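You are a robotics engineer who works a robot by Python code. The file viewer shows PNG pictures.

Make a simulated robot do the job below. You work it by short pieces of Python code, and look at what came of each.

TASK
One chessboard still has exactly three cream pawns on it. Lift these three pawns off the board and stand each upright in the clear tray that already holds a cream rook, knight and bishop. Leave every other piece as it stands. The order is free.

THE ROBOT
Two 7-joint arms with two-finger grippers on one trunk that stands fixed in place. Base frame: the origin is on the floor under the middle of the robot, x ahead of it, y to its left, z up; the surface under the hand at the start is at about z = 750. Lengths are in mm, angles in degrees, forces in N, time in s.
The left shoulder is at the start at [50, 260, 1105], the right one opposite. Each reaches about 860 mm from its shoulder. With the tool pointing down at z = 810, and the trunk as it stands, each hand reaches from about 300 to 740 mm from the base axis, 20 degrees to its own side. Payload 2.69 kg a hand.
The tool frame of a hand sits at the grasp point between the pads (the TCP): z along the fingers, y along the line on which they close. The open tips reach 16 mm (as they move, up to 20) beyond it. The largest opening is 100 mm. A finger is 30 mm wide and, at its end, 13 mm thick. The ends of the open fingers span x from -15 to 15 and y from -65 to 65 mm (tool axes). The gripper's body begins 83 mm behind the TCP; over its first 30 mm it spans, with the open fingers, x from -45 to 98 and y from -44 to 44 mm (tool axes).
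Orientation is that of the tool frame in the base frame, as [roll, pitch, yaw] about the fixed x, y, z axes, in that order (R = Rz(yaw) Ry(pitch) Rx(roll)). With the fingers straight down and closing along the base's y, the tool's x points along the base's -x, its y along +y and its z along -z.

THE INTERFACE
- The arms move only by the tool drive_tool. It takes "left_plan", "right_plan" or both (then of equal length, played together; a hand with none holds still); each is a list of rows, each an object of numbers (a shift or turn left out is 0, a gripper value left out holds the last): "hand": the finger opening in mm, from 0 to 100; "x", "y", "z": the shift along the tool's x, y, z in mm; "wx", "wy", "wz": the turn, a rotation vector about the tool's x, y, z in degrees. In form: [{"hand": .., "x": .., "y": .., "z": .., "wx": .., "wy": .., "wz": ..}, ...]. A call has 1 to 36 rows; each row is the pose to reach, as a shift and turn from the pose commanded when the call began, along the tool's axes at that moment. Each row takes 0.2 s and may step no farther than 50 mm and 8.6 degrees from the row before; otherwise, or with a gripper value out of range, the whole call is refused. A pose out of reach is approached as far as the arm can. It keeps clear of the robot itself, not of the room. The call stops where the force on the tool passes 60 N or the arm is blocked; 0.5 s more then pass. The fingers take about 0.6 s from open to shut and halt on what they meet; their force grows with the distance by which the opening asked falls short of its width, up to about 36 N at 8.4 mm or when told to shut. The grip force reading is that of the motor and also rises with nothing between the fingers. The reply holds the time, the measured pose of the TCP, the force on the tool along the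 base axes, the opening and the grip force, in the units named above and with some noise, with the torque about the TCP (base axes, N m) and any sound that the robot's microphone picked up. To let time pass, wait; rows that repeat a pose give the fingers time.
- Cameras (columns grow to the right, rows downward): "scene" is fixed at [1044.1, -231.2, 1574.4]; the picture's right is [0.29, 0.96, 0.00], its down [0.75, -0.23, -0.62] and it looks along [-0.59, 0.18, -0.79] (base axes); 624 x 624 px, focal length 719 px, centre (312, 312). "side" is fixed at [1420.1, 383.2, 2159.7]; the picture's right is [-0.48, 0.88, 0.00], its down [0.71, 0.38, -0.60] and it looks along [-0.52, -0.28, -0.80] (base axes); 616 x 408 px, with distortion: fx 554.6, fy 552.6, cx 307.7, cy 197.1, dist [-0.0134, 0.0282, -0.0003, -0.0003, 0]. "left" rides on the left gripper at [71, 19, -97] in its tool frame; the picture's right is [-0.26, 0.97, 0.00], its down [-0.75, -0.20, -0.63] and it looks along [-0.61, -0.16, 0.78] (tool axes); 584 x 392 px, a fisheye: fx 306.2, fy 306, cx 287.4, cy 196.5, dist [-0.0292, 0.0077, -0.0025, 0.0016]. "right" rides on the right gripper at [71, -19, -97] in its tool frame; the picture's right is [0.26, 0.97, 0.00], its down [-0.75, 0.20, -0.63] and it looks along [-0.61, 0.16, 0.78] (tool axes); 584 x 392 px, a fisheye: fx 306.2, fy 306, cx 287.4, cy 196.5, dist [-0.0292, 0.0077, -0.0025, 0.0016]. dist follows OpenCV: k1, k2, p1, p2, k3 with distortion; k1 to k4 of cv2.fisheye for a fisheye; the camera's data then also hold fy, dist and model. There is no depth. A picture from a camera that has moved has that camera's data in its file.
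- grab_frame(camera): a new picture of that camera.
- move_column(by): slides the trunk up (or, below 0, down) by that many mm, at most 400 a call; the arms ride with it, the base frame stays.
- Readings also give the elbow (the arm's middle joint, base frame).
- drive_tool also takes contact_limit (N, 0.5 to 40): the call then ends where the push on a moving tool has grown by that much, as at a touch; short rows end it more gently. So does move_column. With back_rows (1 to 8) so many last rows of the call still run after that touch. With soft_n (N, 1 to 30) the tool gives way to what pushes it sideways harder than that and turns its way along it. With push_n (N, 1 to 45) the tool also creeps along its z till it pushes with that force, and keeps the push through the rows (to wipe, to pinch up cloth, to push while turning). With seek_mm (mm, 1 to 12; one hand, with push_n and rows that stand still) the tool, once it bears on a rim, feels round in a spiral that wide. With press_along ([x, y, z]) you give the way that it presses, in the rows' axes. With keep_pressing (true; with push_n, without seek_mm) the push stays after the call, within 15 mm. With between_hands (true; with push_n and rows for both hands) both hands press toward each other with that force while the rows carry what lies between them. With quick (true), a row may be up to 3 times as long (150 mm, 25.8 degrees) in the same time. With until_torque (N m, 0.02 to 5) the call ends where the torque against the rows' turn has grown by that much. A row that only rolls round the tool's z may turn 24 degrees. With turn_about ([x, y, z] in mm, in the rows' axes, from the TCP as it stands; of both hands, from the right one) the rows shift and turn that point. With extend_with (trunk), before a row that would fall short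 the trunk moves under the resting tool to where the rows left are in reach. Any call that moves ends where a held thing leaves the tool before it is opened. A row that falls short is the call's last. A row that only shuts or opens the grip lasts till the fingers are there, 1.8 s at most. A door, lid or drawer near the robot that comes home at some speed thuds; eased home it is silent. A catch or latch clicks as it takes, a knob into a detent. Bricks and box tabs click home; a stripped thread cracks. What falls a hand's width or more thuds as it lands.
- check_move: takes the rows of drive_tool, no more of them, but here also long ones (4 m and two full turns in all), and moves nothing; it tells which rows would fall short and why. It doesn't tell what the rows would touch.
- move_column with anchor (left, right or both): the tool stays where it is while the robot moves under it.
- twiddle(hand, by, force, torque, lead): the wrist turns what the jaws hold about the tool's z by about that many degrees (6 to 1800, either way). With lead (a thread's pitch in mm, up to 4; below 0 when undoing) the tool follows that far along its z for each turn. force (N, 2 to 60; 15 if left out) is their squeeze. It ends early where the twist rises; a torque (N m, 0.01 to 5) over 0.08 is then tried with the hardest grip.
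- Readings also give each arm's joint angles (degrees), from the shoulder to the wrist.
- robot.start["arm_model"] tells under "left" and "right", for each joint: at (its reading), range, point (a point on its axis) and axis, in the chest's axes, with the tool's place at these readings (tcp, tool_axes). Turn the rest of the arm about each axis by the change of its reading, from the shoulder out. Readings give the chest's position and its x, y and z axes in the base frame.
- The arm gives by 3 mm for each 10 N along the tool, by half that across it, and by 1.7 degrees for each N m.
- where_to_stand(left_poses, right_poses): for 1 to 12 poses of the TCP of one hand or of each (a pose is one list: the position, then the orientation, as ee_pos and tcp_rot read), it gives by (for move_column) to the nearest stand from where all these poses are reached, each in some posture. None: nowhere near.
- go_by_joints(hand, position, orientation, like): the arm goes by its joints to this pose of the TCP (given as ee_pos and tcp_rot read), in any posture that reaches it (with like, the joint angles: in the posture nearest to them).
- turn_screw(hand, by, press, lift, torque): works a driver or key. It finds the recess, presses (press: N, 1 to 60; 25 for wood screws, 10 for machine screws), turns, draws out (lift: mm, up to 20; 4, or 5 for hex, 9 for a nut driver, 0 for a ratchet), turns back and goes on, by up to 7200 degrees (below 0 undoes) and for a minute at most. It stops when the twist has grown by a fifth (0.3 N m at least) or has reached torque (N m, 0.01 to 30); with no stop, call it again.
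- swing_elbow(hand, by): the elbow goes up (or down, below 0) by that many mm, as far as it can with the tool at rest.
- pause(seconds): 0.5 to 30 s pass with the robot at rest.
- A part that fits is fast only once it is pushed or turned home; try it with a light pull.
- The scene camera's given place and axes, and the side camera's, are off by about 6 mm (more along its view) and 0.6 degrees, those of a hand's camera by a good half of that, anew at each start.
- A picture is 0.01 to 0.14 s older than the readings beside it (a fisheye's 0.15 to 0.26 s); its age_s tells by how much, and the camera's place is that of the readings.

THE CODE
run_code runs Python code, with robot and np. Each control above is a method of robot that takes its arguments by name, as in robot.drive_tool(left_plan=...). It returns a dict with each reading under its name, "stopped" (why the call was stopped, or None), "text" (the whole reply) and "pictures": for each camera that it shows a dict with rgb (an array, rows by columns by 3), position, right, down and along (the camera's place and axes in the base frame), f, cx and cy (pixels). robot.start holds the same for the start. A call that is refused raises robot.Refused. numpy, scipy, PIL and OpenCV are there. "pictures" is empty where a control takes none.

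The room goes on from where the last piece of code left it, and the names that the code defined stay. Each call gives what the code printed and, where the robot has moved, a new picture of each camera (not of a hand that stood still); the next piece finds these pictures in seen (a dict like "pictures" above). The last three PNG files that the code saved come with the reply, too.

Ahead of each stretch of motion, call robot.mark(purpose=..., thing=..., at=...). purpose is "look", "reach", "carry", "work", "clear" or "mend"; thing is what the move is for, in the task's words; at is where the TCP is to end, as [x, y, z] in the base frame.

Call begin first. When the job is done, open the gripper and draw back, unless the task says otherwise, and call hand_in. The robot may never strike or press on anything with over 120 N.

Request:
begin()

```text
The code runs in /workdir/runs/start0.
t: 0.0
left_ee_pos: [559.7, 188.8, 1022.5]
left_tcp_rot: [180.0, 0.0, 180.0]
left_force: [1.3, 0.4, -0.2]
left_torque: [0.01, -0.02, 0.0]
left_gripper_width: 100.0
left_grasp_force: 0.0
left_joint angles: [96.0, 30.1, -77.8, 78.4, -87.9, 105.9, -130.8]
left_elbow: [344.5, 410.0, 1141.0]
right_ee_pos: [508.1, -348.5, 982.5]
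right_tcp_rot: [-179.9, 0.0, -180.0]
right_force: [-0.2, 0.1, 0.4]
right_torque: [0.01, 0.0, -0.01]
right_gripper_width: 100.2
right_grasp_force: 0.0
right_joint angles: [78.0, 53.0, -58.7, 93.6, -96.3, 111.9, -142.6]
right_elbow: [260.4, -511.3, 1071.4]
trunk travel left (down, up): [-163.0, 160.0]
chest position: [-0.1, 0.8, 1104.5]
chest axes: [[1.0, 0.0, 0.0], [0.0, 1.0, 0.0], [0.0, 0.0, 1.0]]
at 0 s; pictures: scene, right, left, side
```

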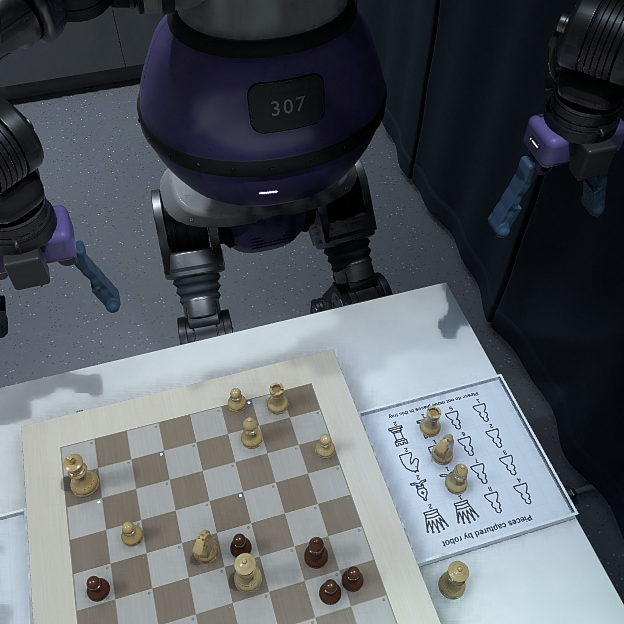

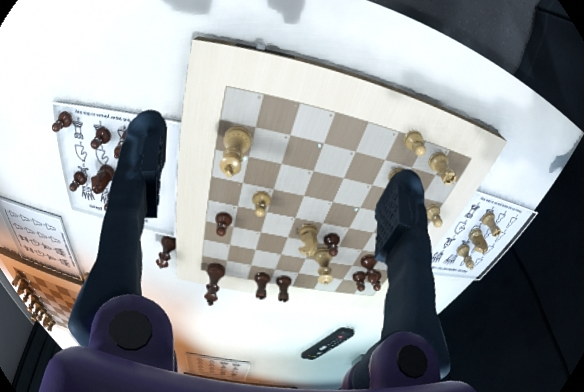

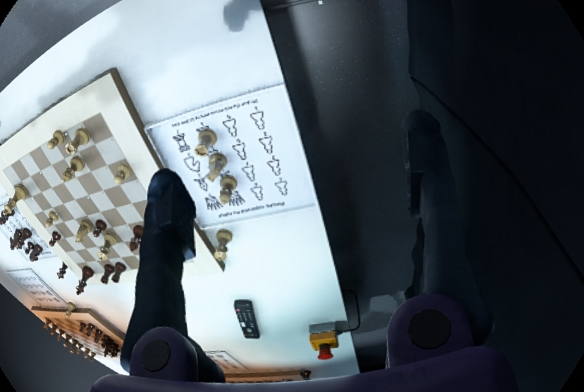

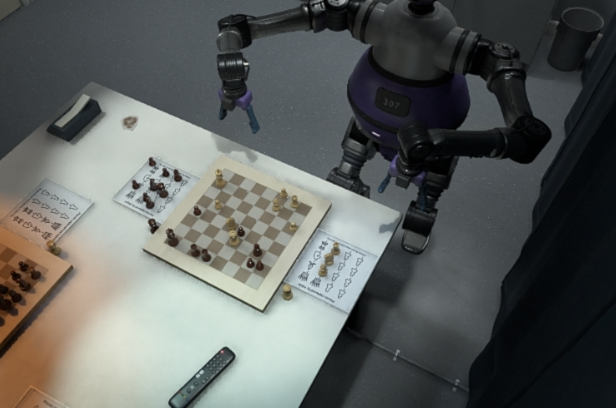

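```python
import cv2, numpy as np
from PIL import Image
S=robot.start
print(S.keys())
P=S['pictures']
for k,v in P.items():
    print(k,{a:(b if a!='rgb' else b.shape) for a,b in v.items()})
print(S['arm_model'])
def crop(p,box,s,name):
    im=Image.fromarray(p['rgb'] if isinstance(p,dict) else p).crop(box)
    im=im.resize((im.width*s,im.height*s),Image.BICUBIC); im.save(name)
crop(P['scene'],(200,360,380,480),6,'a.png')
crop(P['scene'],(40,430,290,624),5,'b.png')
crop(P['scene'],(350,360,600,624),4,'c.png')
```

```text
dict_keys(['stopped', 'text', 't', 'left_ee_pos', 'left_tcp_rot', 'left_force', 'left_torque', 'left_gripper_width', 'left_grasp_force', 'left_joint angles', 'left_elbow', 'right_ee_pos', 'right_tcp_rot', 'right_force', 'right_torque', 'right_gripper_width', 'right_grasp_force', 'right_joint angles', 'right_elbow', 'trunk travel left (down, up)', 'chest position', 'chest axes', 'pictures', 'arm_model'])
scene {'position': array([1044.1, -231.2, 1574.4]), 'right': array([0.2875, 0.9578, 0.    ]), 'down': array([ 0.7533, -0.2261, -0.6176]), 'along': array([-0.5915,  0.1776, -0.7865]), 'f': 718.9, 'cx': 312.0, 'cy': 312.0, 'age_s': 0.043, 'rgb': (624, 624, 3)}
right {'position': array([ 437.1, -367.9, 1079.9]), 'right': array([-2.579e-01,  9.662e-01, -2.000e-04]), 'down': array([0.7507, 0.2005, 0.6294]), 'along': array([ 0.6082,  0.1621, -0.777 ]), 'f': 306.2, 'cx': 287.4, 'cy': 196.5, 'fy': 306.0, 'dist': array([-0.0292,  0.0077, -0.0025,  0.0016]), 'model': 'fisheye', 'age_s': 0.186, 'rgb': (392, 584, 3)}
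left {'position': array([ 487.4,  206.2, 1119.4]), 'right': array([ 2.562e-01,  9.666e-01, -4.000e-04]), 'down': array([ 0.7511, -0.1987,  0.6296]), 'along': array([ 0.6085, -0.1616, -0.777 ]), 'f': 306.2, 'cx': 287.4, 'cy': 196.5, 'fy': 306.0, 'dist': array([-0.0292,  0.0077, -0.0025,  0.0016]), 'model': 'fisheye', 'age_s': 0.237, 'rgb': (392, 584, 3)}
side {'position': array([1420.1,  383.2, 2159.7]), 'right': array([-0.4786,  0.878 ,  0.    ]), 'down': array([ 0.7056,  0.3846, -0.5951]), 'along': array([-0.5225, -0.2848, -0.8036]), 'f': 554.6, 'cx': 307.7, 'cy': 197.1, 'fy': 552.6, 'dist': array([-0.0134,  0.0282, -0.0003, -0.0003,  0.    ]), 'model': 'radial', 'age_s': 0.023, 'rgb': (408, 616, 3)}
{'left': {'at': [95.96, 30.08, -77.8, 78.45, -87.87, 105.88, -130.77], 'range': [[-66.0, 170.0], [-23.0, 147.0], [-147.0, 147.0], [2.0, 144.0], [-164.0, 164.0], [-115.0, 115.0], [-172.0, 172.0]], 'point': [[50.0, 191.4, 0.0], [50.0, 260.0, 0.0], [135.2, 309.6, 8.9], [343.3, 408.5, 34.9], [422.7, 347.1, 63.6], [559.4, 188.6, 123.2], [559.4, 188.6, 68.2]], 'axis': [[0.0, -1.0, 0.0], [-0.1038, 0.0, 0.9946], [-0.8607, -0.5012, -0.0898], [0.2068, -0.1829, -0.9611], [-0.6282, 0.7283, -0.2737], [0.7572, 0.6532, 0.0], [-0.0001, 0.0001, 1.0]], 'slides': [False, False, False, False, False, False, False], 'tcp': [559.4, 188.6, -81.8], 'tool_axes': [[-1.0, -0.0002, -0.0001], [-0.0002, 1.0, -0.0001], [0.0001, -0.0001, -1.0]]}, 'right': {'at': [77.97, 53.03, -58.69, 93.63, -96.3, 111.92, -142.61], 'range': [[-66.0, 170.0], [-23.0, 147.0], [-147.0, 147.0], [2.0, 144.0], [-164.0, 164.0], [-115.0, 115.0], [-172.0, 172.0]], 'point': [[50.0, -191.4, 0.0], [50.0, -260.0, 0.0], [108.2, -339.1, -12.4], [259.6, -513.4, -34.0], [347.8, -471.0, 2.1], [508.2, -348.4, 83.3], [508.2, -348.4, 28.3]], 'axis':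 [[0.0, -1.0, 0.0], [-0.2084, 0.0, -0.978], [0.5882, -0.7989, -0.1254], [-0.228, -0.3125, 0.9221], [0.7371, 0.5634, 0.3732], [-0.6073, 0.7945, 0.0001], [-0.0001, 0.0, -1.0]], 'slides': [False, False, False, False, False, False, False], 'tcp': [508.2, -348.4, -121.7], 'tool_axes': [[-1.0, -0.0001, 0.0001], [-0.0001, 1.0, 0.0], [-0.0001, 0.0, -1.0]]}}
at 0 s; pictures: a.png, b.png, c.png
```

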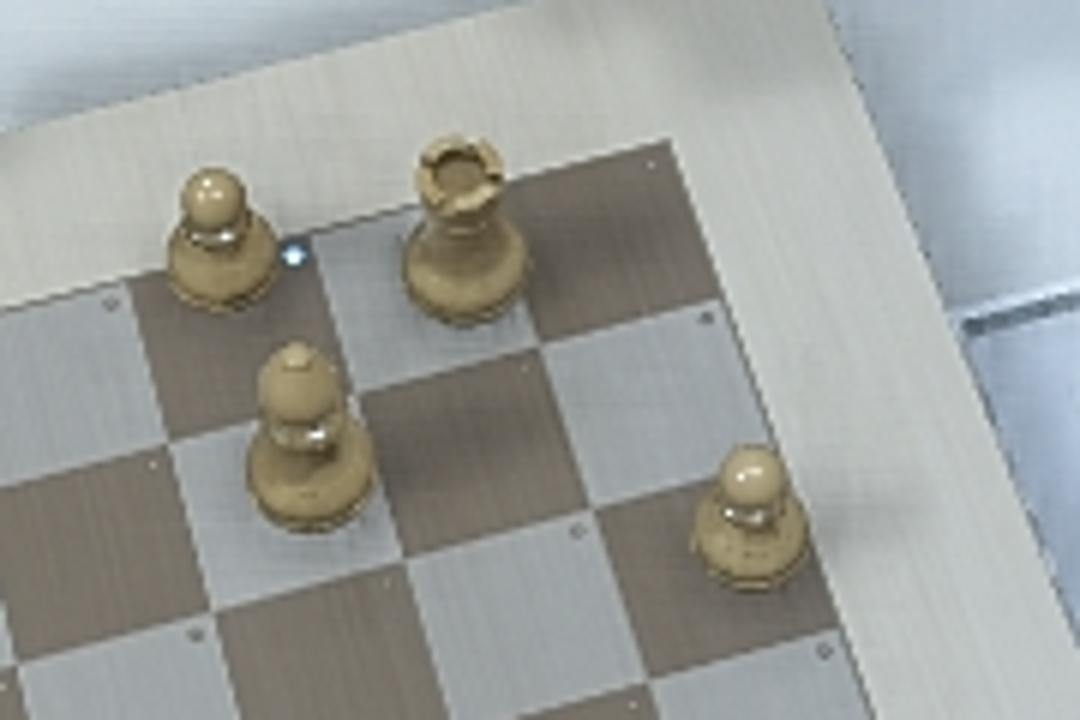

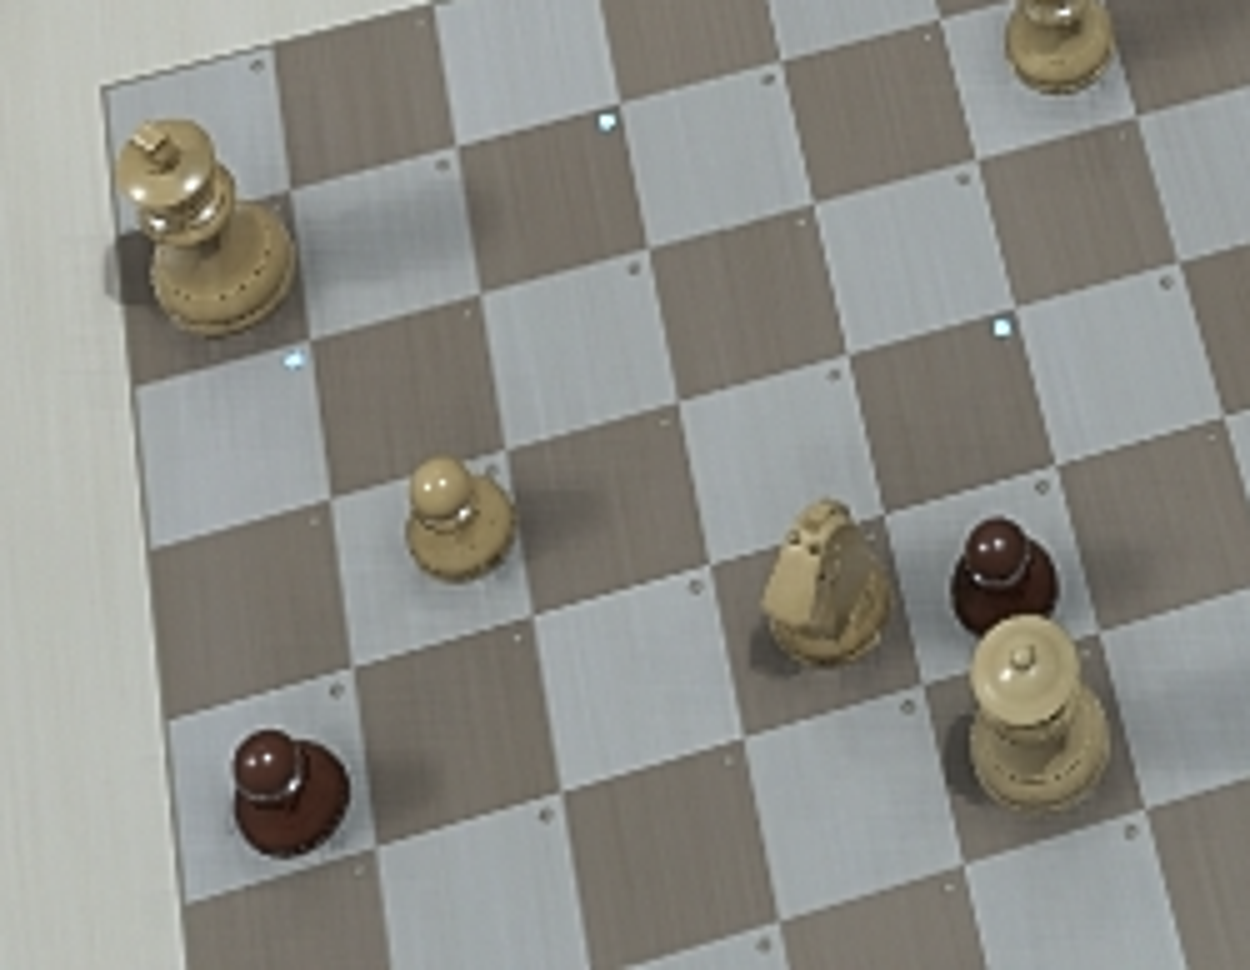

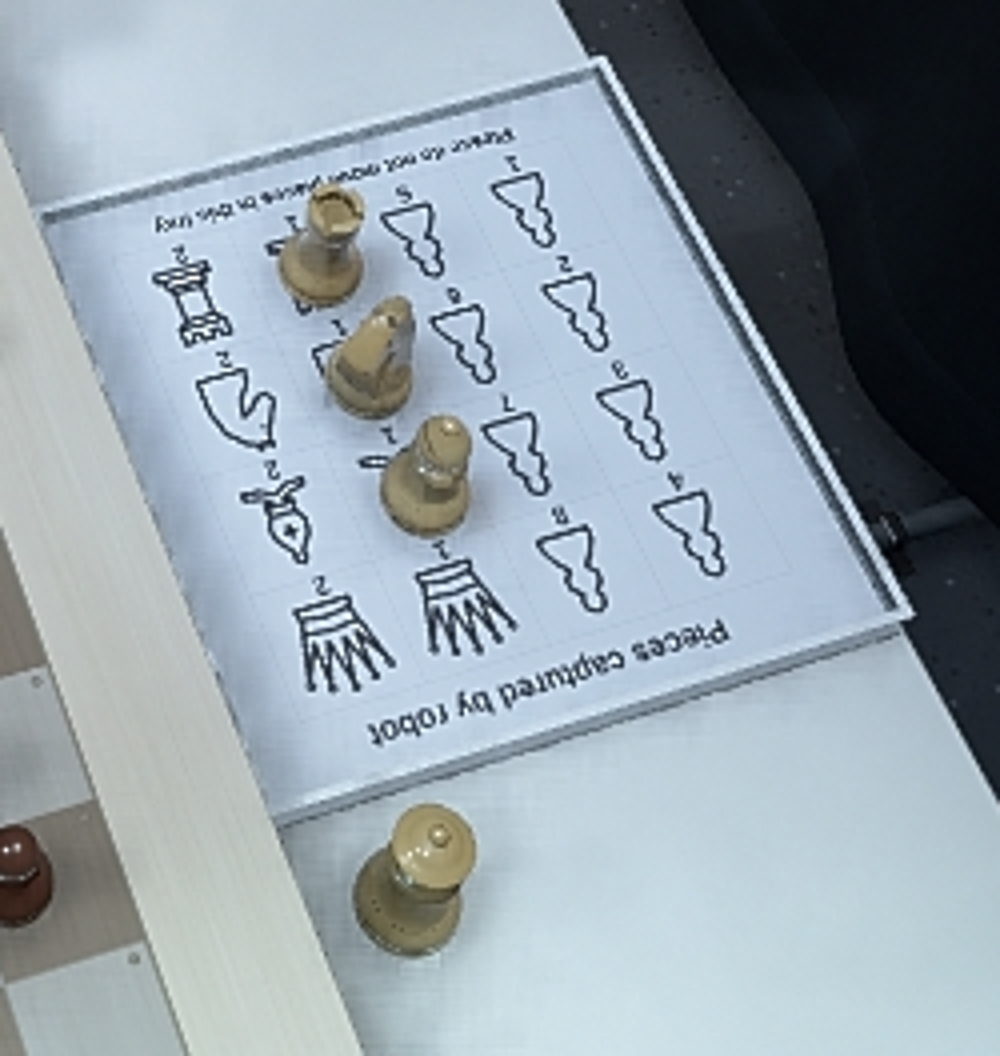

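```python
crop(P['right'],(170,20,550,320),4,'a.png')
crop(P['left'],(0,50,330,310),4,'b.png')
crop(P['side'],(100,140,390,330),5,'c.png')
```

```text
at 0 s; pictures: a.png, b.png, c.png
```

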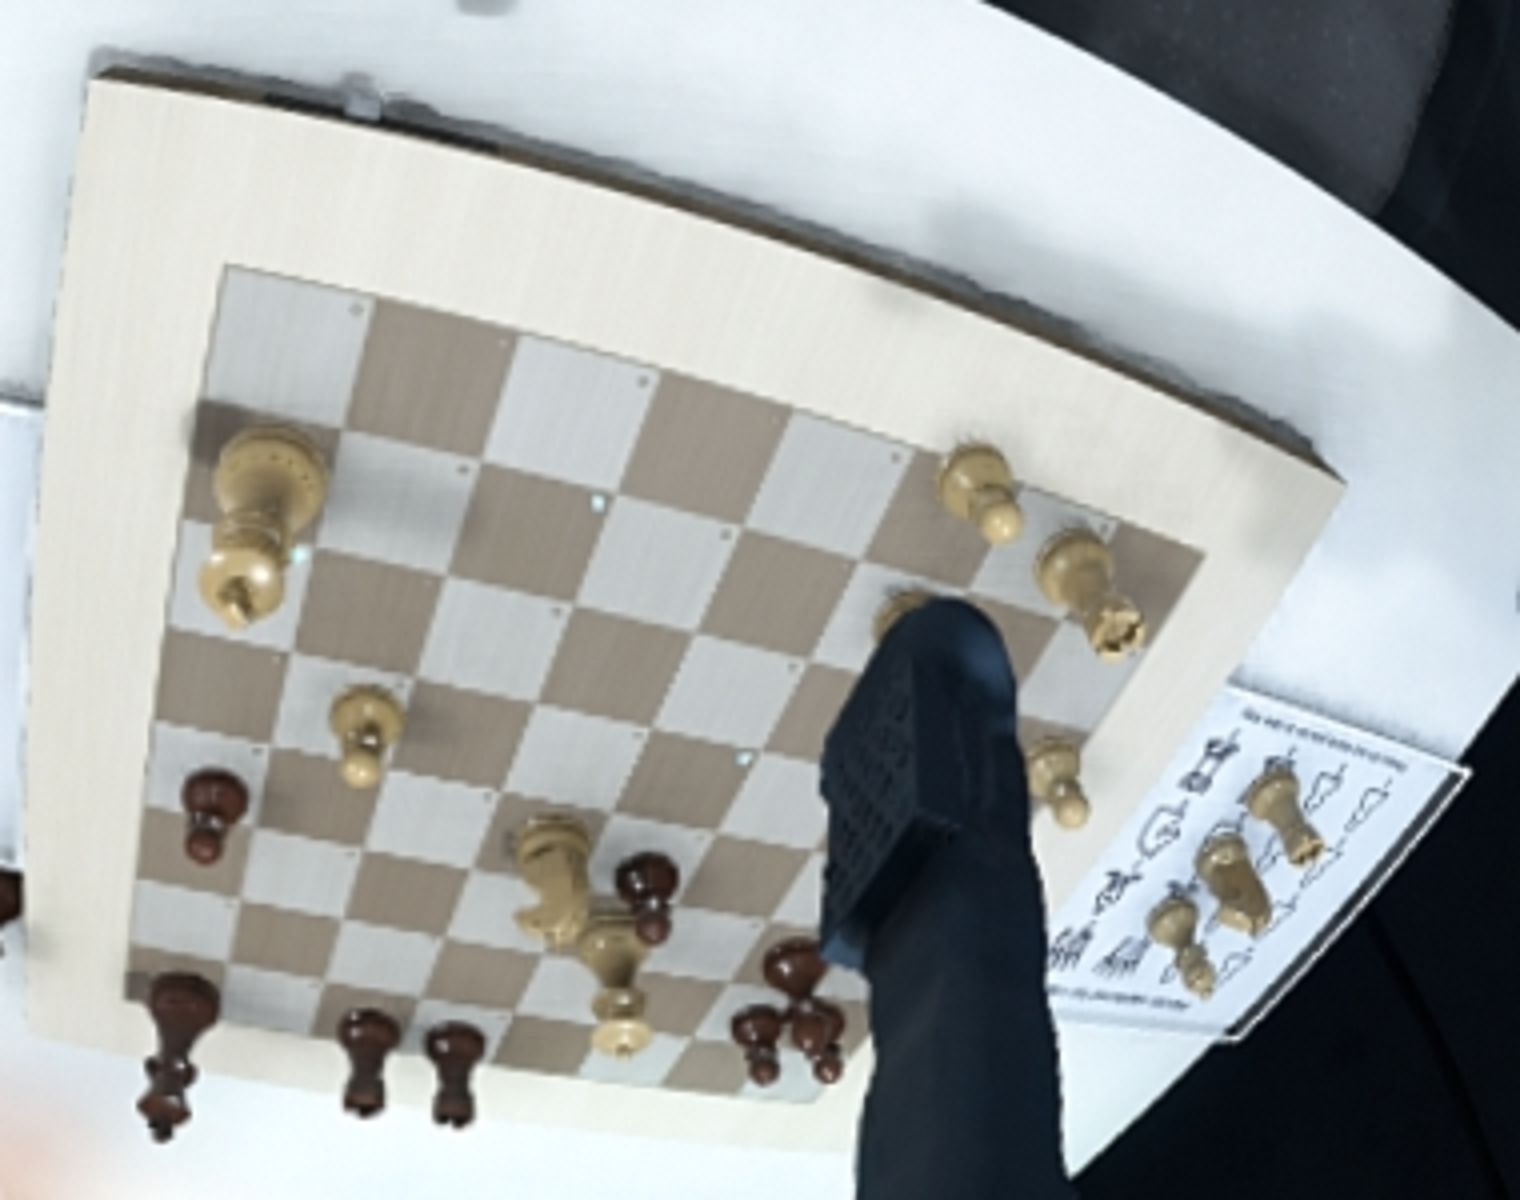

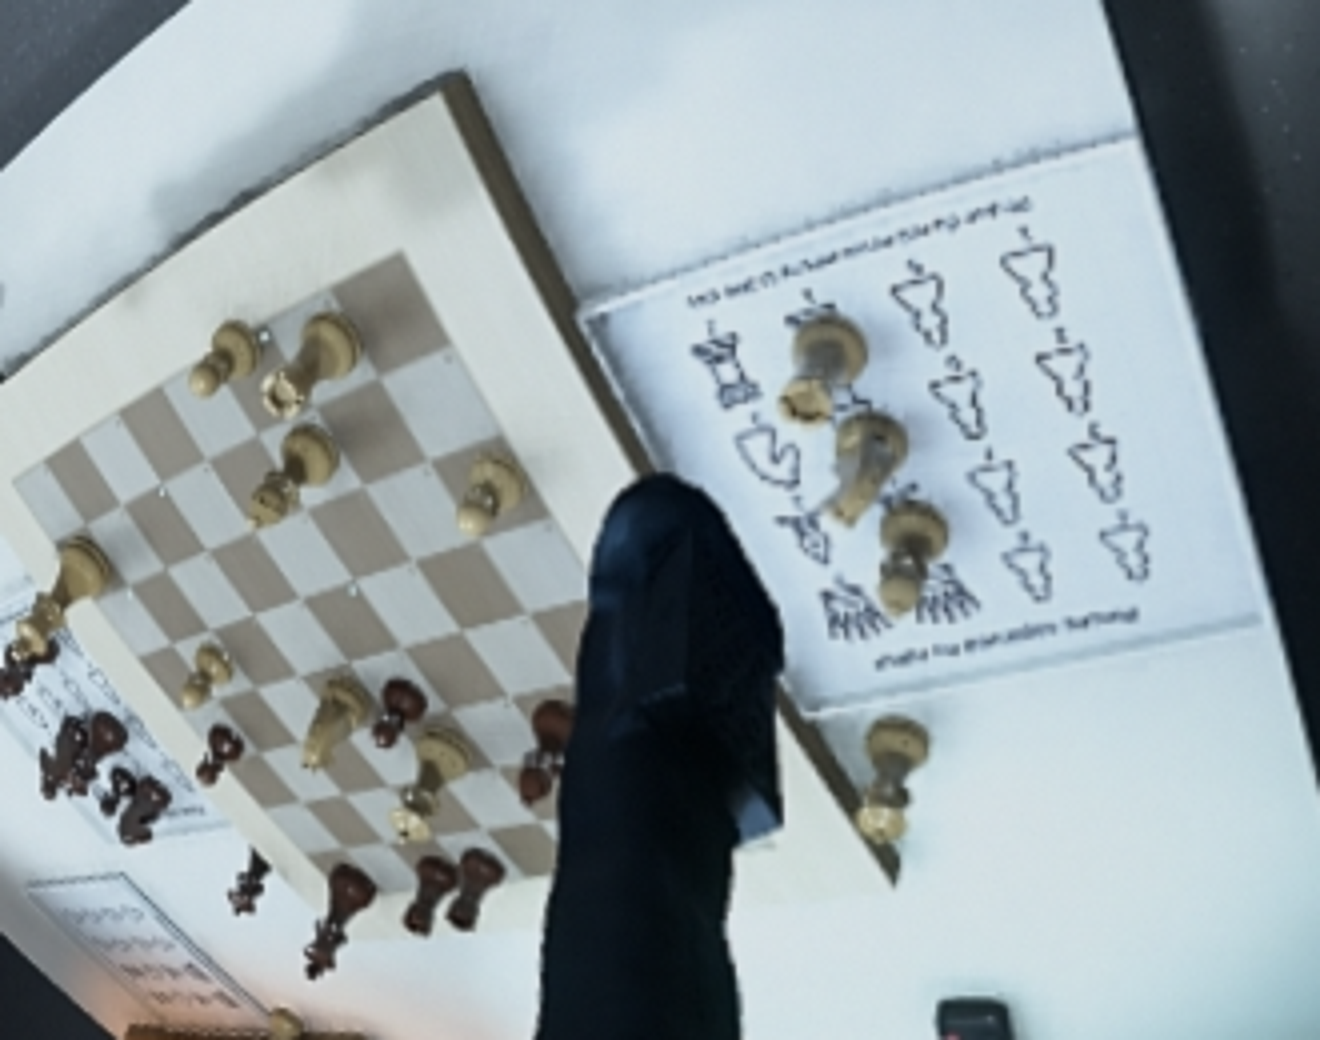

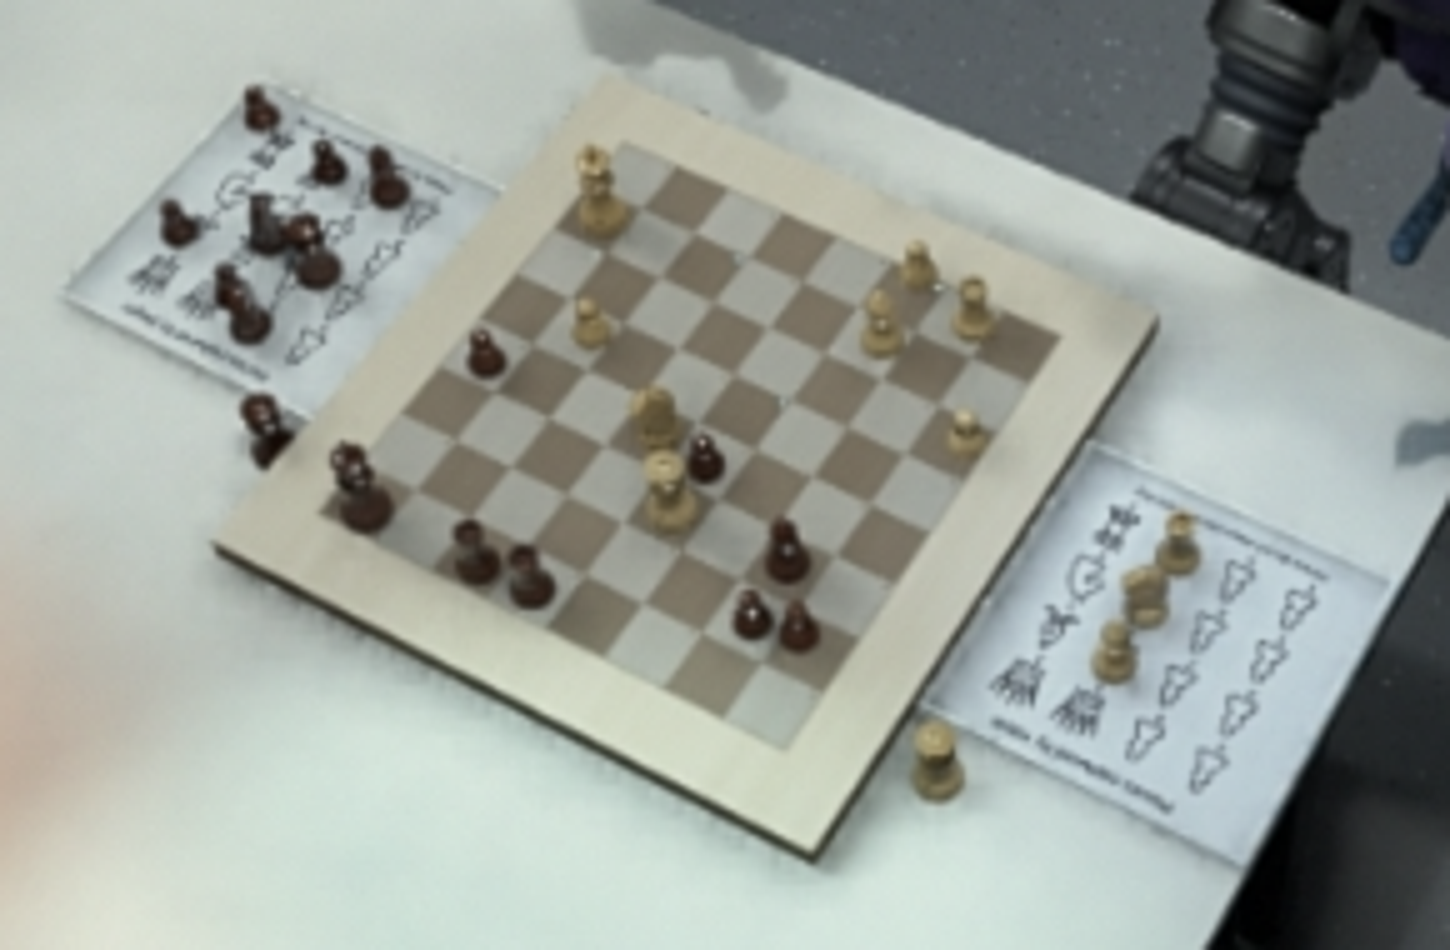

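```python
from scipy.spatial.transform import Rotation as Rot
from scipy.optimize import least_squares
def camR(p):
    M=np.array([p['right'],p['down'],p['along']],float)
    u,s,vt=np.linalg.svd(M); return u@vt
def proj(p,X):
    X=np.atleast_2d(np.array(X,float)); c=(X-p['position'])@camR(p).T
    fx=p['f']; fy=p.get('fy',fx); m=p.get('model')
    if m=='fisheye':
        r=np.hypot(c[:,0],c[:,1]); th=np.arctan2(r,c[:,2]); k=p['dist']
        td=th*(1+k[0]*th**2+k[1]*th**4+k[2]*th**6+k[3]*th**8)
        x=c[:,0]/r*td; y=c[:,1]/r*td
    else:
        x=c[:,0]/c[:,2]; y=c[:,1]/c[:,2]
        if m=='radial':
            k1,k2,p1,p2,k3=p['dist']; r2=x*x+y*y; f=1+k1*r2+k2*r2**2+k3*r2**3
            x,y=x*f+2*p1*x*y+p2*(r2+2*x*x), y*f+p1*(r2+2*y*y)+2*p2*x*y
    return np.c_[fx*x+p['cx'],fy*y+p['cy']]
def ray(p,uv):
    fx=p['f']; fy=p.get('fy',fx); m=p.get('model')
    K=np.array([[fx,0,p['cx']],[0,fy,p['cy']],[0,0,1]]); a=np.array(uv,float).reshape(-1,1,2)
    if m=='fisheye': n=cv2.fisheye.undistortPoints(a,K,np.array(p['dist']))
    elif m=='radial': n=cv2.undistortPoints(a,K,np.array(p['dist']))
    else: n=cv2.undistortPoints(a,K,None)
    d=np.r_[n.ravel(),1]@camR(p); return d/np.linalg.norm(d)
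def onz(p,uv,z):
    d=ray(p,uv); return p['position']+d*(z-p['position'][2])/d[2]
def tri(obs):
    A=np.zeros((3,3));b=np.zeros(3)
    for p,uv in obs:
        d=ray(p,uv);M=np.eye(3)-np.outer(d,d);A+=M;b+=M@p['position']
    X=np.linalg.solve(A,b)
    r=least_squares(lambda X:np.concatenate([proj(p,X)[0]-uv for p,uv in obs]),X)
    return r.x,np.round(r.fun,1)
def px(u,v,s,o): return np.array([u/s+o[0]-.5,v/s+o[1]-.5])
np.set_printoptions(precision=2,suppress=True,linewidth=150)
c00=tri([(P['scene'],px(102,88,5,(40,430))),(P['right'],px(226,263,4,(170,20))),(P['left'],px(12,482,4,(0,50))),(P['side'],px(624,143,5,(100,140)))])
c80=tri([(P['scene'],px(670,140,6,(200,360))),(P['right'],px(1206,553,4,(170,20))),(P['left'],px(403,249,4,(0,50))),(P['side'],px(1061,336,5,(100,140)))])
c88=tri([(P['right'],px(812,1103,4,(170,20))),(P['side'],px(785,750,5,(100,140)))])
print(c00,c80,c88)
```

```text
(array([ 550.57, -407.62,  767.25]), array([ 2.5, -1.3, -1.9, -0.7,  0.2,  0.7, -2.4,  1.6])) (array([549.51, -82.05, 768.34]), array([ 1.3, -1.8, -0.9, -1.4, -0.1,  1.3, -1.3,  1.7])) (array([869.06, -82.41, 773.68]), array([ 0.8, -0.2, -1.2,  0.1]))
at 0 s; pictures: none, as the robot has not moved
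```

```python
def gridpt(b,i,j):
    x0,y0,z0,a,s=b; ca,sa=np.cos(a),np.sin(a)
    i=np.asarray(i,float);j=np.asarray(j,float)
    return np.stack([x0+s*(j*ca-i*sa),y0+s*(j*sa+i*ca),z0+0*i],-1)
def corr(p,d):
    # d: 3 shift in camera axes (mm), 3 rotation in camera axes (deg)
    q=dict(p);M=camR(p)
    q['position']=p['position']+d[:3]@M
    M2=Rot.from_rotvec(np.radians(d[3:])).as_matrix()@M
    q['right'],q['down'],q['along']=M2
    return q
def find_corners(p,b,thr=0.8,search=8):
    # rectify the board, match X-corner templates
    res=1.0; n=int(b[4]*10)
    g=np.arange(n)*res/b[4]-1
    I,J=np.meshgrid(g,g)
    uv=proj(p,gridpt(b,I.ravel(),J.ravel())).reshape(n,n,2).astype(np.float32)
    gray=cv2.cvtColor(p['rgb'],cv2.COLOR_RGB2GRAY).astype(np.float32)
    R=cv2.remap(gray,uv[...,0],uv[...,1],cv2.INTER_CUBIC)
    Rc=cv2.remap(p['rgb'],uv[...,0],uv[...,1],cv2.INTER_CUBIC)
    h=11; a=np.arange(-h,h+1); T=np.outer(np.tanh(a/1.5),np.tanh(a/1.5)).astype(np.float32)
    out=[]
    for i in range(1,8):
        for j in range(1,8):
            ci=int(round((i+1)*b[4]));cj=int(round((j+1)*b[4]));w=h+search
            sub=R[cj-w:cj+w+1,ci-w:ci+w+1]
            m=cv2.matchTemplate(sub,T*(1 if (i+j)%2==0 else -1),cv2.TM_CCOEFF_NORMED)
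            y,x=np.unravel_index(m.argmax(),m.shape)
            if m.max()<thr or min(x,y)==0 or max(x,y)==2*search: continue
            dx=.5*(m[y,x-1]-m[y,x+1])/(m[y,x-1]-2*m[y,x]+m[y,x+1]);dy=.5*(m[y-1,x]-m[y+1,x])/(m[y-1,x]-2*m[y,x]+m[y+1,x])
            ii=(ci-search+x+dx)/b[4]-1;jj=(cj-search+y+dy)/b[4]-1
            out.append((i,j,*proj(p,gridpt(b,ii,jj))[0],m.max()))
    return np.array(out),Rc
b0=np.array([550.3,-407.3,768,0.0,40.5])
views=[]
Rs=[]
for k in P:
    c,Rc=find_corners(P[k],b0,0.88,12); print(k,len(c)); views.append((k,P[k],c)); Rs.append(Rc)
Image.fromarray(np.vstack([np.hstack(Rs[:2]),np.hstack(Rs[2:])])).save('a.png')
names=['scene','side','left','right']
def bundle(views,b0):
    def f(x):
        b=x[:5];r=[]
        D={n:x[5+6*k:11+6*k] for k,n in enumerate(names)}
        for vi,(n,p,c) in enumerate(views):
            e=x[29+6*vi:35+6*vi]
            q=corr(p,D[n]+e)
            r.append(((proj(q,gridpt(b,c[:,0],c[:,1]))-c[:,2:4])/0.3).ravel())
            r.append(e/(np.array([.4,.4,.4,.05,.05,.05]) if n in('left','right') else 1e-3))
        for n in names:
            s=np.array([3.5,3.5,5,.35,.35,.35])*(1 if n in('scene','side') else .55)
            r.append(D[n]/s)
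        return np.concatenate(r)
    r=least_squares(f,np.r_[b0,np.zeros(24+6*len(views))],loss='soft_l1',f_scale=2,x_scale='jac')
    cov=np.linalg.inv(r.jac.T@r.jac)
    D={n:r.x[5+6*k:11+6*k] for k,n in enumerate(names)}
    Q=[corr(p,D[n]+r.x[29+6*vi:35+6*vi]) for vi,(n,p,c) in enumerate(views)]
    print('board',r.x[:5],np.degrees(r.x[3]),'sd',np.sqrt(np.diag(cov))[:5])
    for n in names: print(n,D[n])
    print('rms',[round(float(np.std(proj(q,gridpt(r.x[:5],v[2][:,0],v[2][:,1]))-v[2][:,2:4])),2) for q,v in zip(Q,views)])
    return r.x[:5],D,Q
B,D,Q=bundle(views,b0)
C={v[0]:q for v,q in zip(views,Q)}
```

```text
scene 28
right 29
left 32
side 36
board [ 551.2  -404.56  768.73    0.     40.28] 0.05575159782111542 sd [1.69 1.75 2.11 0.   0.12]
scene [-1.47 -2.3   5.82  0.03 -0.25  0.01]
side [-0.57  0.68 -2.68  0.16  0.15  0.07]
left [ 0.2   0.95 -0.56  0.21 -0.06 -0.07]
right [ 0.03 -0.46  1.4  -0.1  -0.01  0.14]
rms [1.14, 0.16, 0.17, 0.61]
at 0 s; pictures: a.png
```

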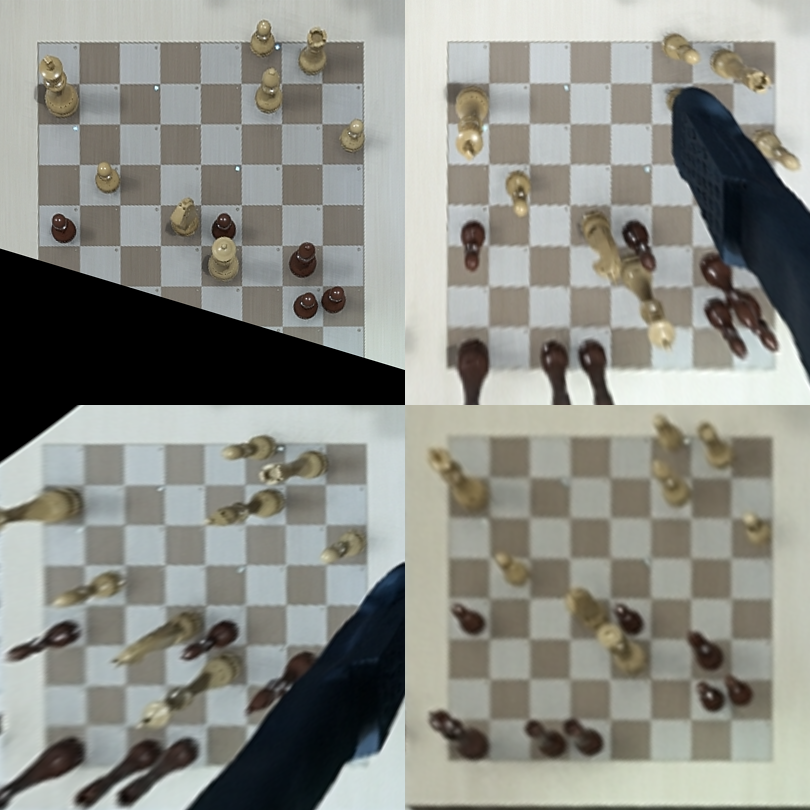

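```python
def clean(views,Q,B):
    out=[]
    for (n,p,c),q in zip(views,Q):
        e=np.linalg.norm(proj(q,gridpt(B,c[:,0],c[:,1]))-c[:,2:4],axis=1)
        out.append((n,p,c[e<0.8]))
    return out
views=clean(views,Q,B)
B,D,Q=bundle(views,B)
C={v[0]:q for v,q in zip(views,Q)}
sa=lambda u,v:(C['scene'],px(u,v,6,(200,360)))
sb=lambda u,v:(C['scene'],px(u,v,5,(40,430)))
sc=lambda u,v:(C['scene'],px(u,v,4,(350,360)))
ri=lambda u,v:(C['right'],px(u,v,4,(170,20)))
le=lambda u,v:(C['left'],px(u,v,4,(0,50)))
si=lambda u,v:(C['side'],px(u,v,5,(100,140)))
pts={'pawnA head':[sa(752,476),ri(1070,811),le(474,517),si(966,419)],
'pawnB head':[sa(213,198),ri(999,522),le(205,381),si(917,250)],
'pawnC head':[sb(440,486),ri(360,767),le(193,697),si(587,309)],
'rook top':[sa(460,172),ri(1118,632),le(282,396)],
'bishop top':[sa(295,355),le(256,522),si(877,293)],
'king top':[sb(147,137),ri(234,614),si(591,153)],
'queen top':[sb(1022,656),ri(624,1050),si(662,462)],
'dark pawn':[sb(266,760),ri(203,846),le(207,772)],
'tray rook':[sc(336,208),ri(1306,850),le(805,402)],
'tray bishop':[sc(449,427),ri(1205,992),le(898,608)],
'tray corner FL top':[sc(603,58),ri(1471,772)],
'tray corner far top':[sc(913,612),ri(1234,1043)],
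'tray corner near board':[sc(41,210),le(579,311)],
'pawn1':[sc(527,208),le(1034,277),si(1299,607)],
'pawn2':[sc(579,310),le(1067,377),si(1269,659)],
'pawn3':[sc(635,417),le(1099,468),si(1239,712)],
'pawn4':[sc(693,532),le(1128,550),si(1207,768)],
'pawn5':[sc(417,238),le(924,309),si(1238,580)],
'pawn8':[sc(576,567),le(1031,570),si(1144,737)],
'board corner':[le(441,92),ri(1347,483),si(1158,314)],
'board corner bottom':[le(465,70),si(1156,330)],
}
for k,v in pts.items(): print(k,*tri(v))
crop(P['right'],(395,120,465,190),12,'a.png')
crop(P['left'],(35,120,145,195),10,'b.png')
crop(P['right'],(205,180,285,245),12,'c.png')
```

```text
board [ 550.94 -404.42  769.      0.     40.25] 0.05323005034575596 sd [1.68 1.75 2.11 0.   0.12]
scene [-0.4  -1.84  6.   -0.02 -0.18 -0.01]
side [-1.12  0.47 -3.12  0.15  0.12  0.08]
left [-0.05  0.91 -0.63  0.2  -0.06 -0.07]
right [ 0.16 -0.52  1.27 -0.1  -0.01  0.14]
rms [0.14, 0.16, 0.17, 0.1]
pawnA head [647.38 -93.45 796.06] [ 0.1  0.2  0.2 -0.1 -0.4  0.1  0.1  0.1]
pawnB head [ 552.96 -182.44  796.54] [-0.   0.3  0.2 -0.  -0.3 -0.  -0.   0.1]
pawnC head [ 688.41 -335.87  796.99] [-0.1  0.2  0.3 -0.  -0.3 -0.  -0.1 -0. ]
rook top [ 569.24 -132.76  809.17] [-0.   0.1 -0.   0.3 -0.2 -0.4]
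bishop top [ 607.25 -176.3   818.96] [ 0.1  0.2 -0.6 -0.   0.3  0.4]
king top [ 609.52 -380.58  841.06] [ 0.5  0.2 -0.2 -0.1 -0.4 -1. ]
queen top [ 772.5  -221.39  825.6 ] [ 0.   0.1 -0.   0.   0.1 -0.2]
dark pawn [ 737.31 -379.5   796.48] [-0.3  0.1  0.5 -0.2 -0.1  0.4]
tray rook [646.15  49.05 788.66] [-0.1  0.1  0.1  0.1  0.  -0.1]
tray bishop [728.43  49.66 797.19] [ 0.5  0.1  0.  -0.1 -0.6 -0.1]
tray corner FL top [601.71 169.91 756.63] [ 0.1 -0.3 -0.6 -0. ]
tray corner far top [806.89 169.48 758.5 ] [-0.1  0.2  0.4  0.1]
tray corner near board [601.87 -31.99 756.02] [-0.7 -0.4  0.9  0.3]
pawn1 [642.9  124.59 746.85] [ 0.1 -0.3 -0.1 -0.1 -0.5  0.5]
pawn2 [682.48 124.16 747.66] [ 0.2 -0.2 -0.1 -0.1 -0.5  0.4]
pawn3 [721.82 124.3  748.13] [ 0.2 -0.2 -0.2 -0.1 -0.5  0.4]
pawn4 [761.4  124.23 747.46] [ 0.2 -0.2 -0.2 -0.1 -0.4  0.4]
pawn5 [643.37  85.   747.69] [ 0.2 -0.2 -0.1 -0.1 -0.5  0.3]
pawn8 [761.3   85.02 747.44] [ 0.  -0.2 -0.2 -0.  -0.2  0.5]
board corner [504.89 -37.39 767.66] [-0.2 -0.2 -0.3  0.3  0.3 -0.1]
board corner bottom [503.27 -39.57 745.63] [-0.1  0.   0.1  0.2]
at 0 s; pictures: a.png, b.png, c.png
```

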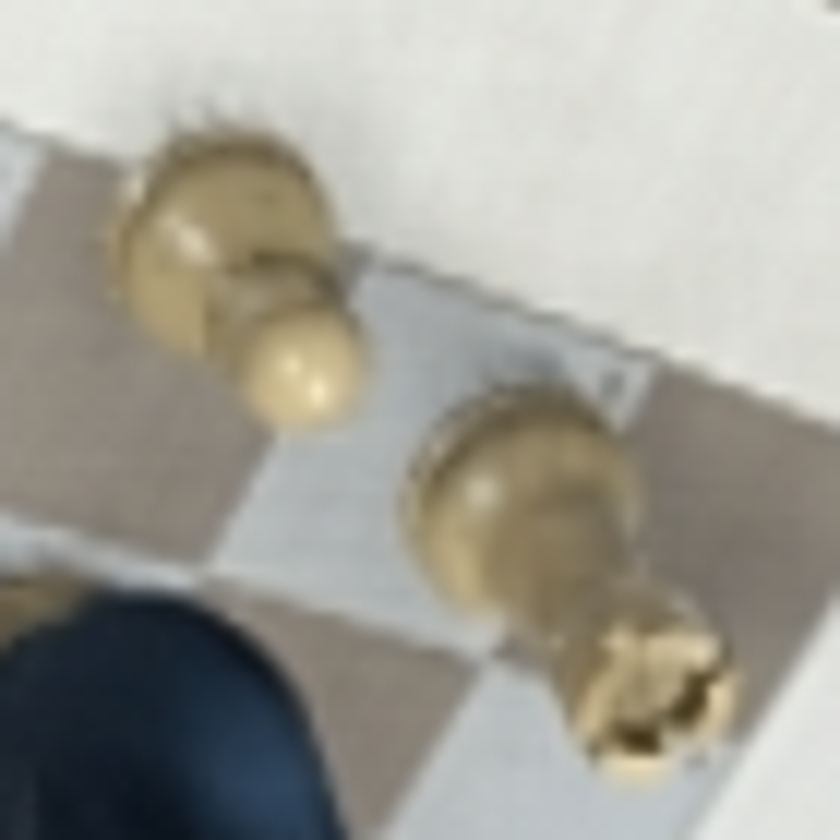

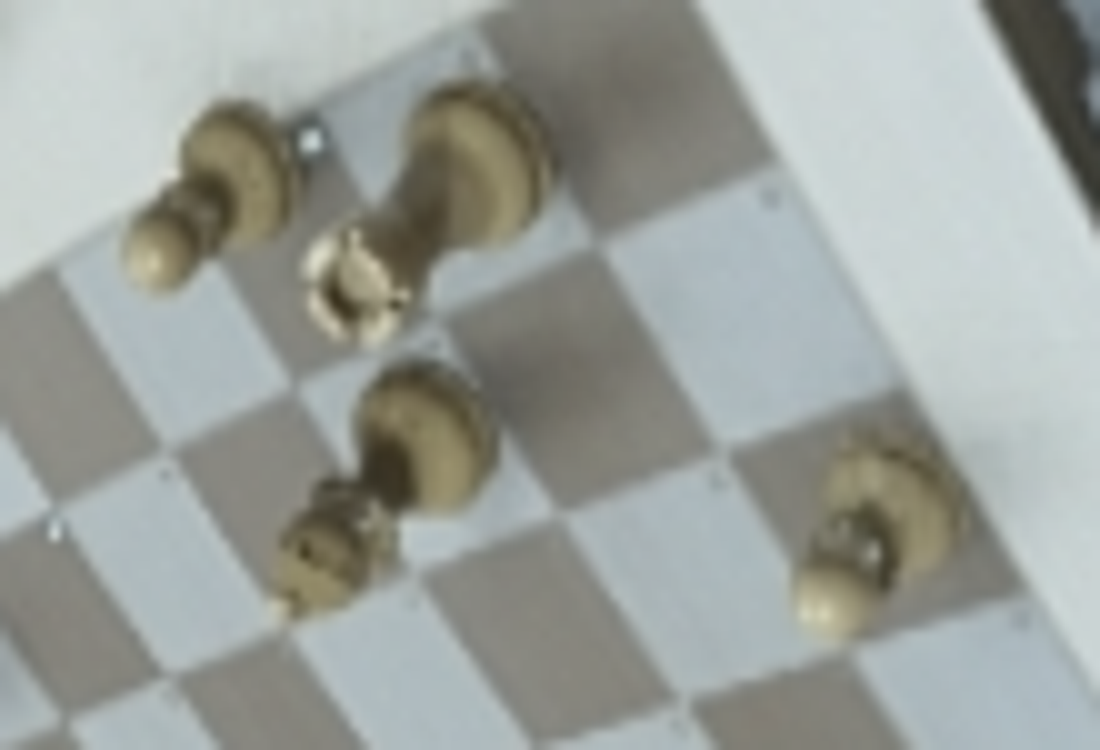

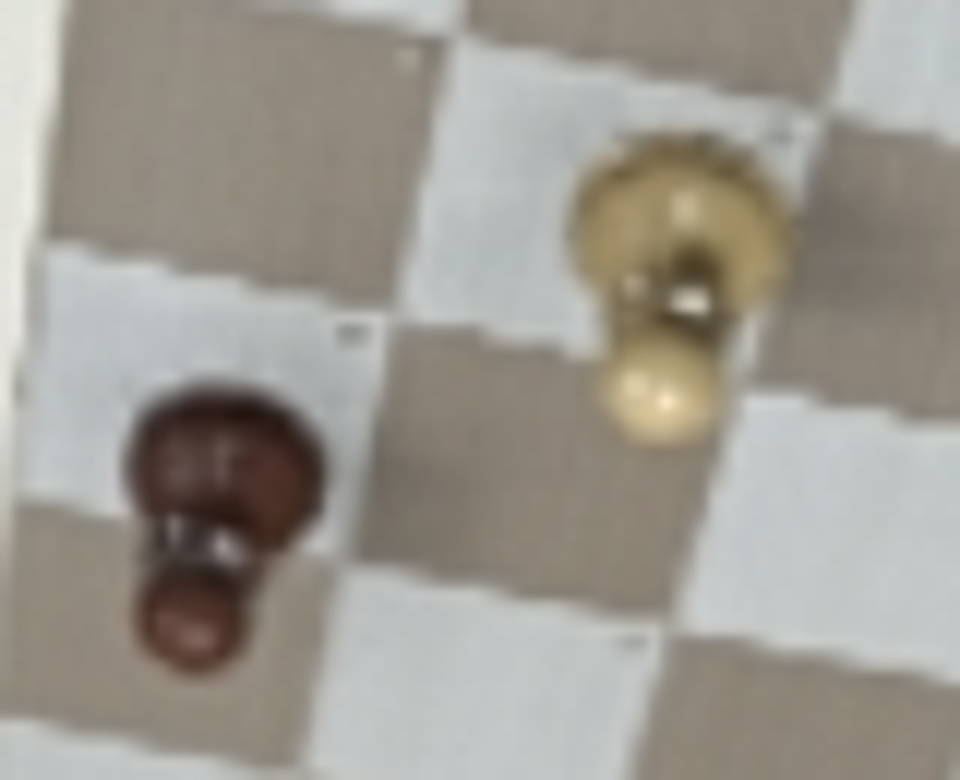

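```python
R0=np.diag([-1.,1,-1])
def Rt(head,tilt): return Rot.from_euler('z',head,degrees=True).as_matrix()@Rot.from_euler('y',-tilt,degrees=True).as_matrix()@R0
def rpy(R): return Rot.from_matrix(R).as_euler('xyz',degrees=True)
def Rof(e): return Rot.from_euler('xyz',e,degrees=True).as_matrix()
def row(p0,Ra,p,R,hand=None):
    d=Ra.T@(np.array(p,float)-p0); w=np.degrees(Rot.from_matrix(Ra.T@R).as_rotvec())
    r=dict(x=d[0],y=d[1],z=d[2],wx=w[0],wy=w[1],wz=w[2])
    if hand is not None: r['hand']=hand
    return {k:float(v) for k,v in r.items()}
print(Rt(0,20))
cmd={h:(np.array(S[h+'_ee_pos']),Rof(S[h+'_tcp_rot'])) for h in('left','right')}
for t in (15,20,25):
    L=[((647,-93,870),-30),((647,-93,800),-30),((647,-93,860),-30),((722,124,850),-12),((722,124,779),-12),((722,124,850),-12),((553,-182,880),-48),((553,-182,800),-48),((553,-182,870),-48),((683,124,850),-12),((683,124,779),-12)]
    Rr=[((688,-336,880),-10),((688,-336,800),-10),((688,-336,890),-10),((641,124,860),30),((641,124,779),30)]
    print('tilt',t)
    print(robot.check_move(left_plan=[row(*cmd['left'],p,Rt(h,t)) for p,h in L])['text'])
    print(robot.check_move(right_plan=[row(*cmd['right'],p,Rt(h,t)) for p,h in Rr])['text'])
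    print(robot.where_to_stand(right_poses=[list(map(float,[*p,*rpy(Rt(h,t))])) for p,h in Rr])['text'])
def gam(p,g=0.5): return (255*(p['rgb']/255.)**g).astype(np.uint8)
crop(gam(P['scene'],.6),(470,90,624,250),6,'a.png')
crop(gam(P['right'],.5),(80,90,460,330),4,'b.png')
crop(gam(P['scene'],.6),(0,190,140,350),6,'c.png')
```

```text
[[-0.94  0.    0.34]
 [ 0.    1.    0.  ]
 [-0.34  0.   -0.94]]
tilt 15
every row is in reach
right hand would fall short: row 4, 5 (row 4: joint 2 at its end (1 is at the shoulder); short by 9.0 mm and 1.0 degrees; no clear posture reaches the last pose from here; it does with the tool turned by [15.0, -26.0, 0.0] degrees about the base axes; with extend_with the robot looks for a place from which the rows are in reach)
by: None
tilt 20
every row is in reach
right hand would fall short: row 4, 5 (row 4: the arm would meet the other arm; short by 6.0 mm and 1.0 degrees; another posture of the arm reaches the last pose; with extend_with the robot looks for a place from which the rows are in reach)
by: None
tilt 25
every row is in reach
right hand would fall short: row 4 (row 4: the arm would meet the other arm; short by 6.0 mm and 1.0 degrees; another posture of the arm reaches the last pose; with extend_with the robot looks for a place from which the rows are in reach)
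by: None
at 0 s; pictures: scene, side, a.png, b.png, c.png
```

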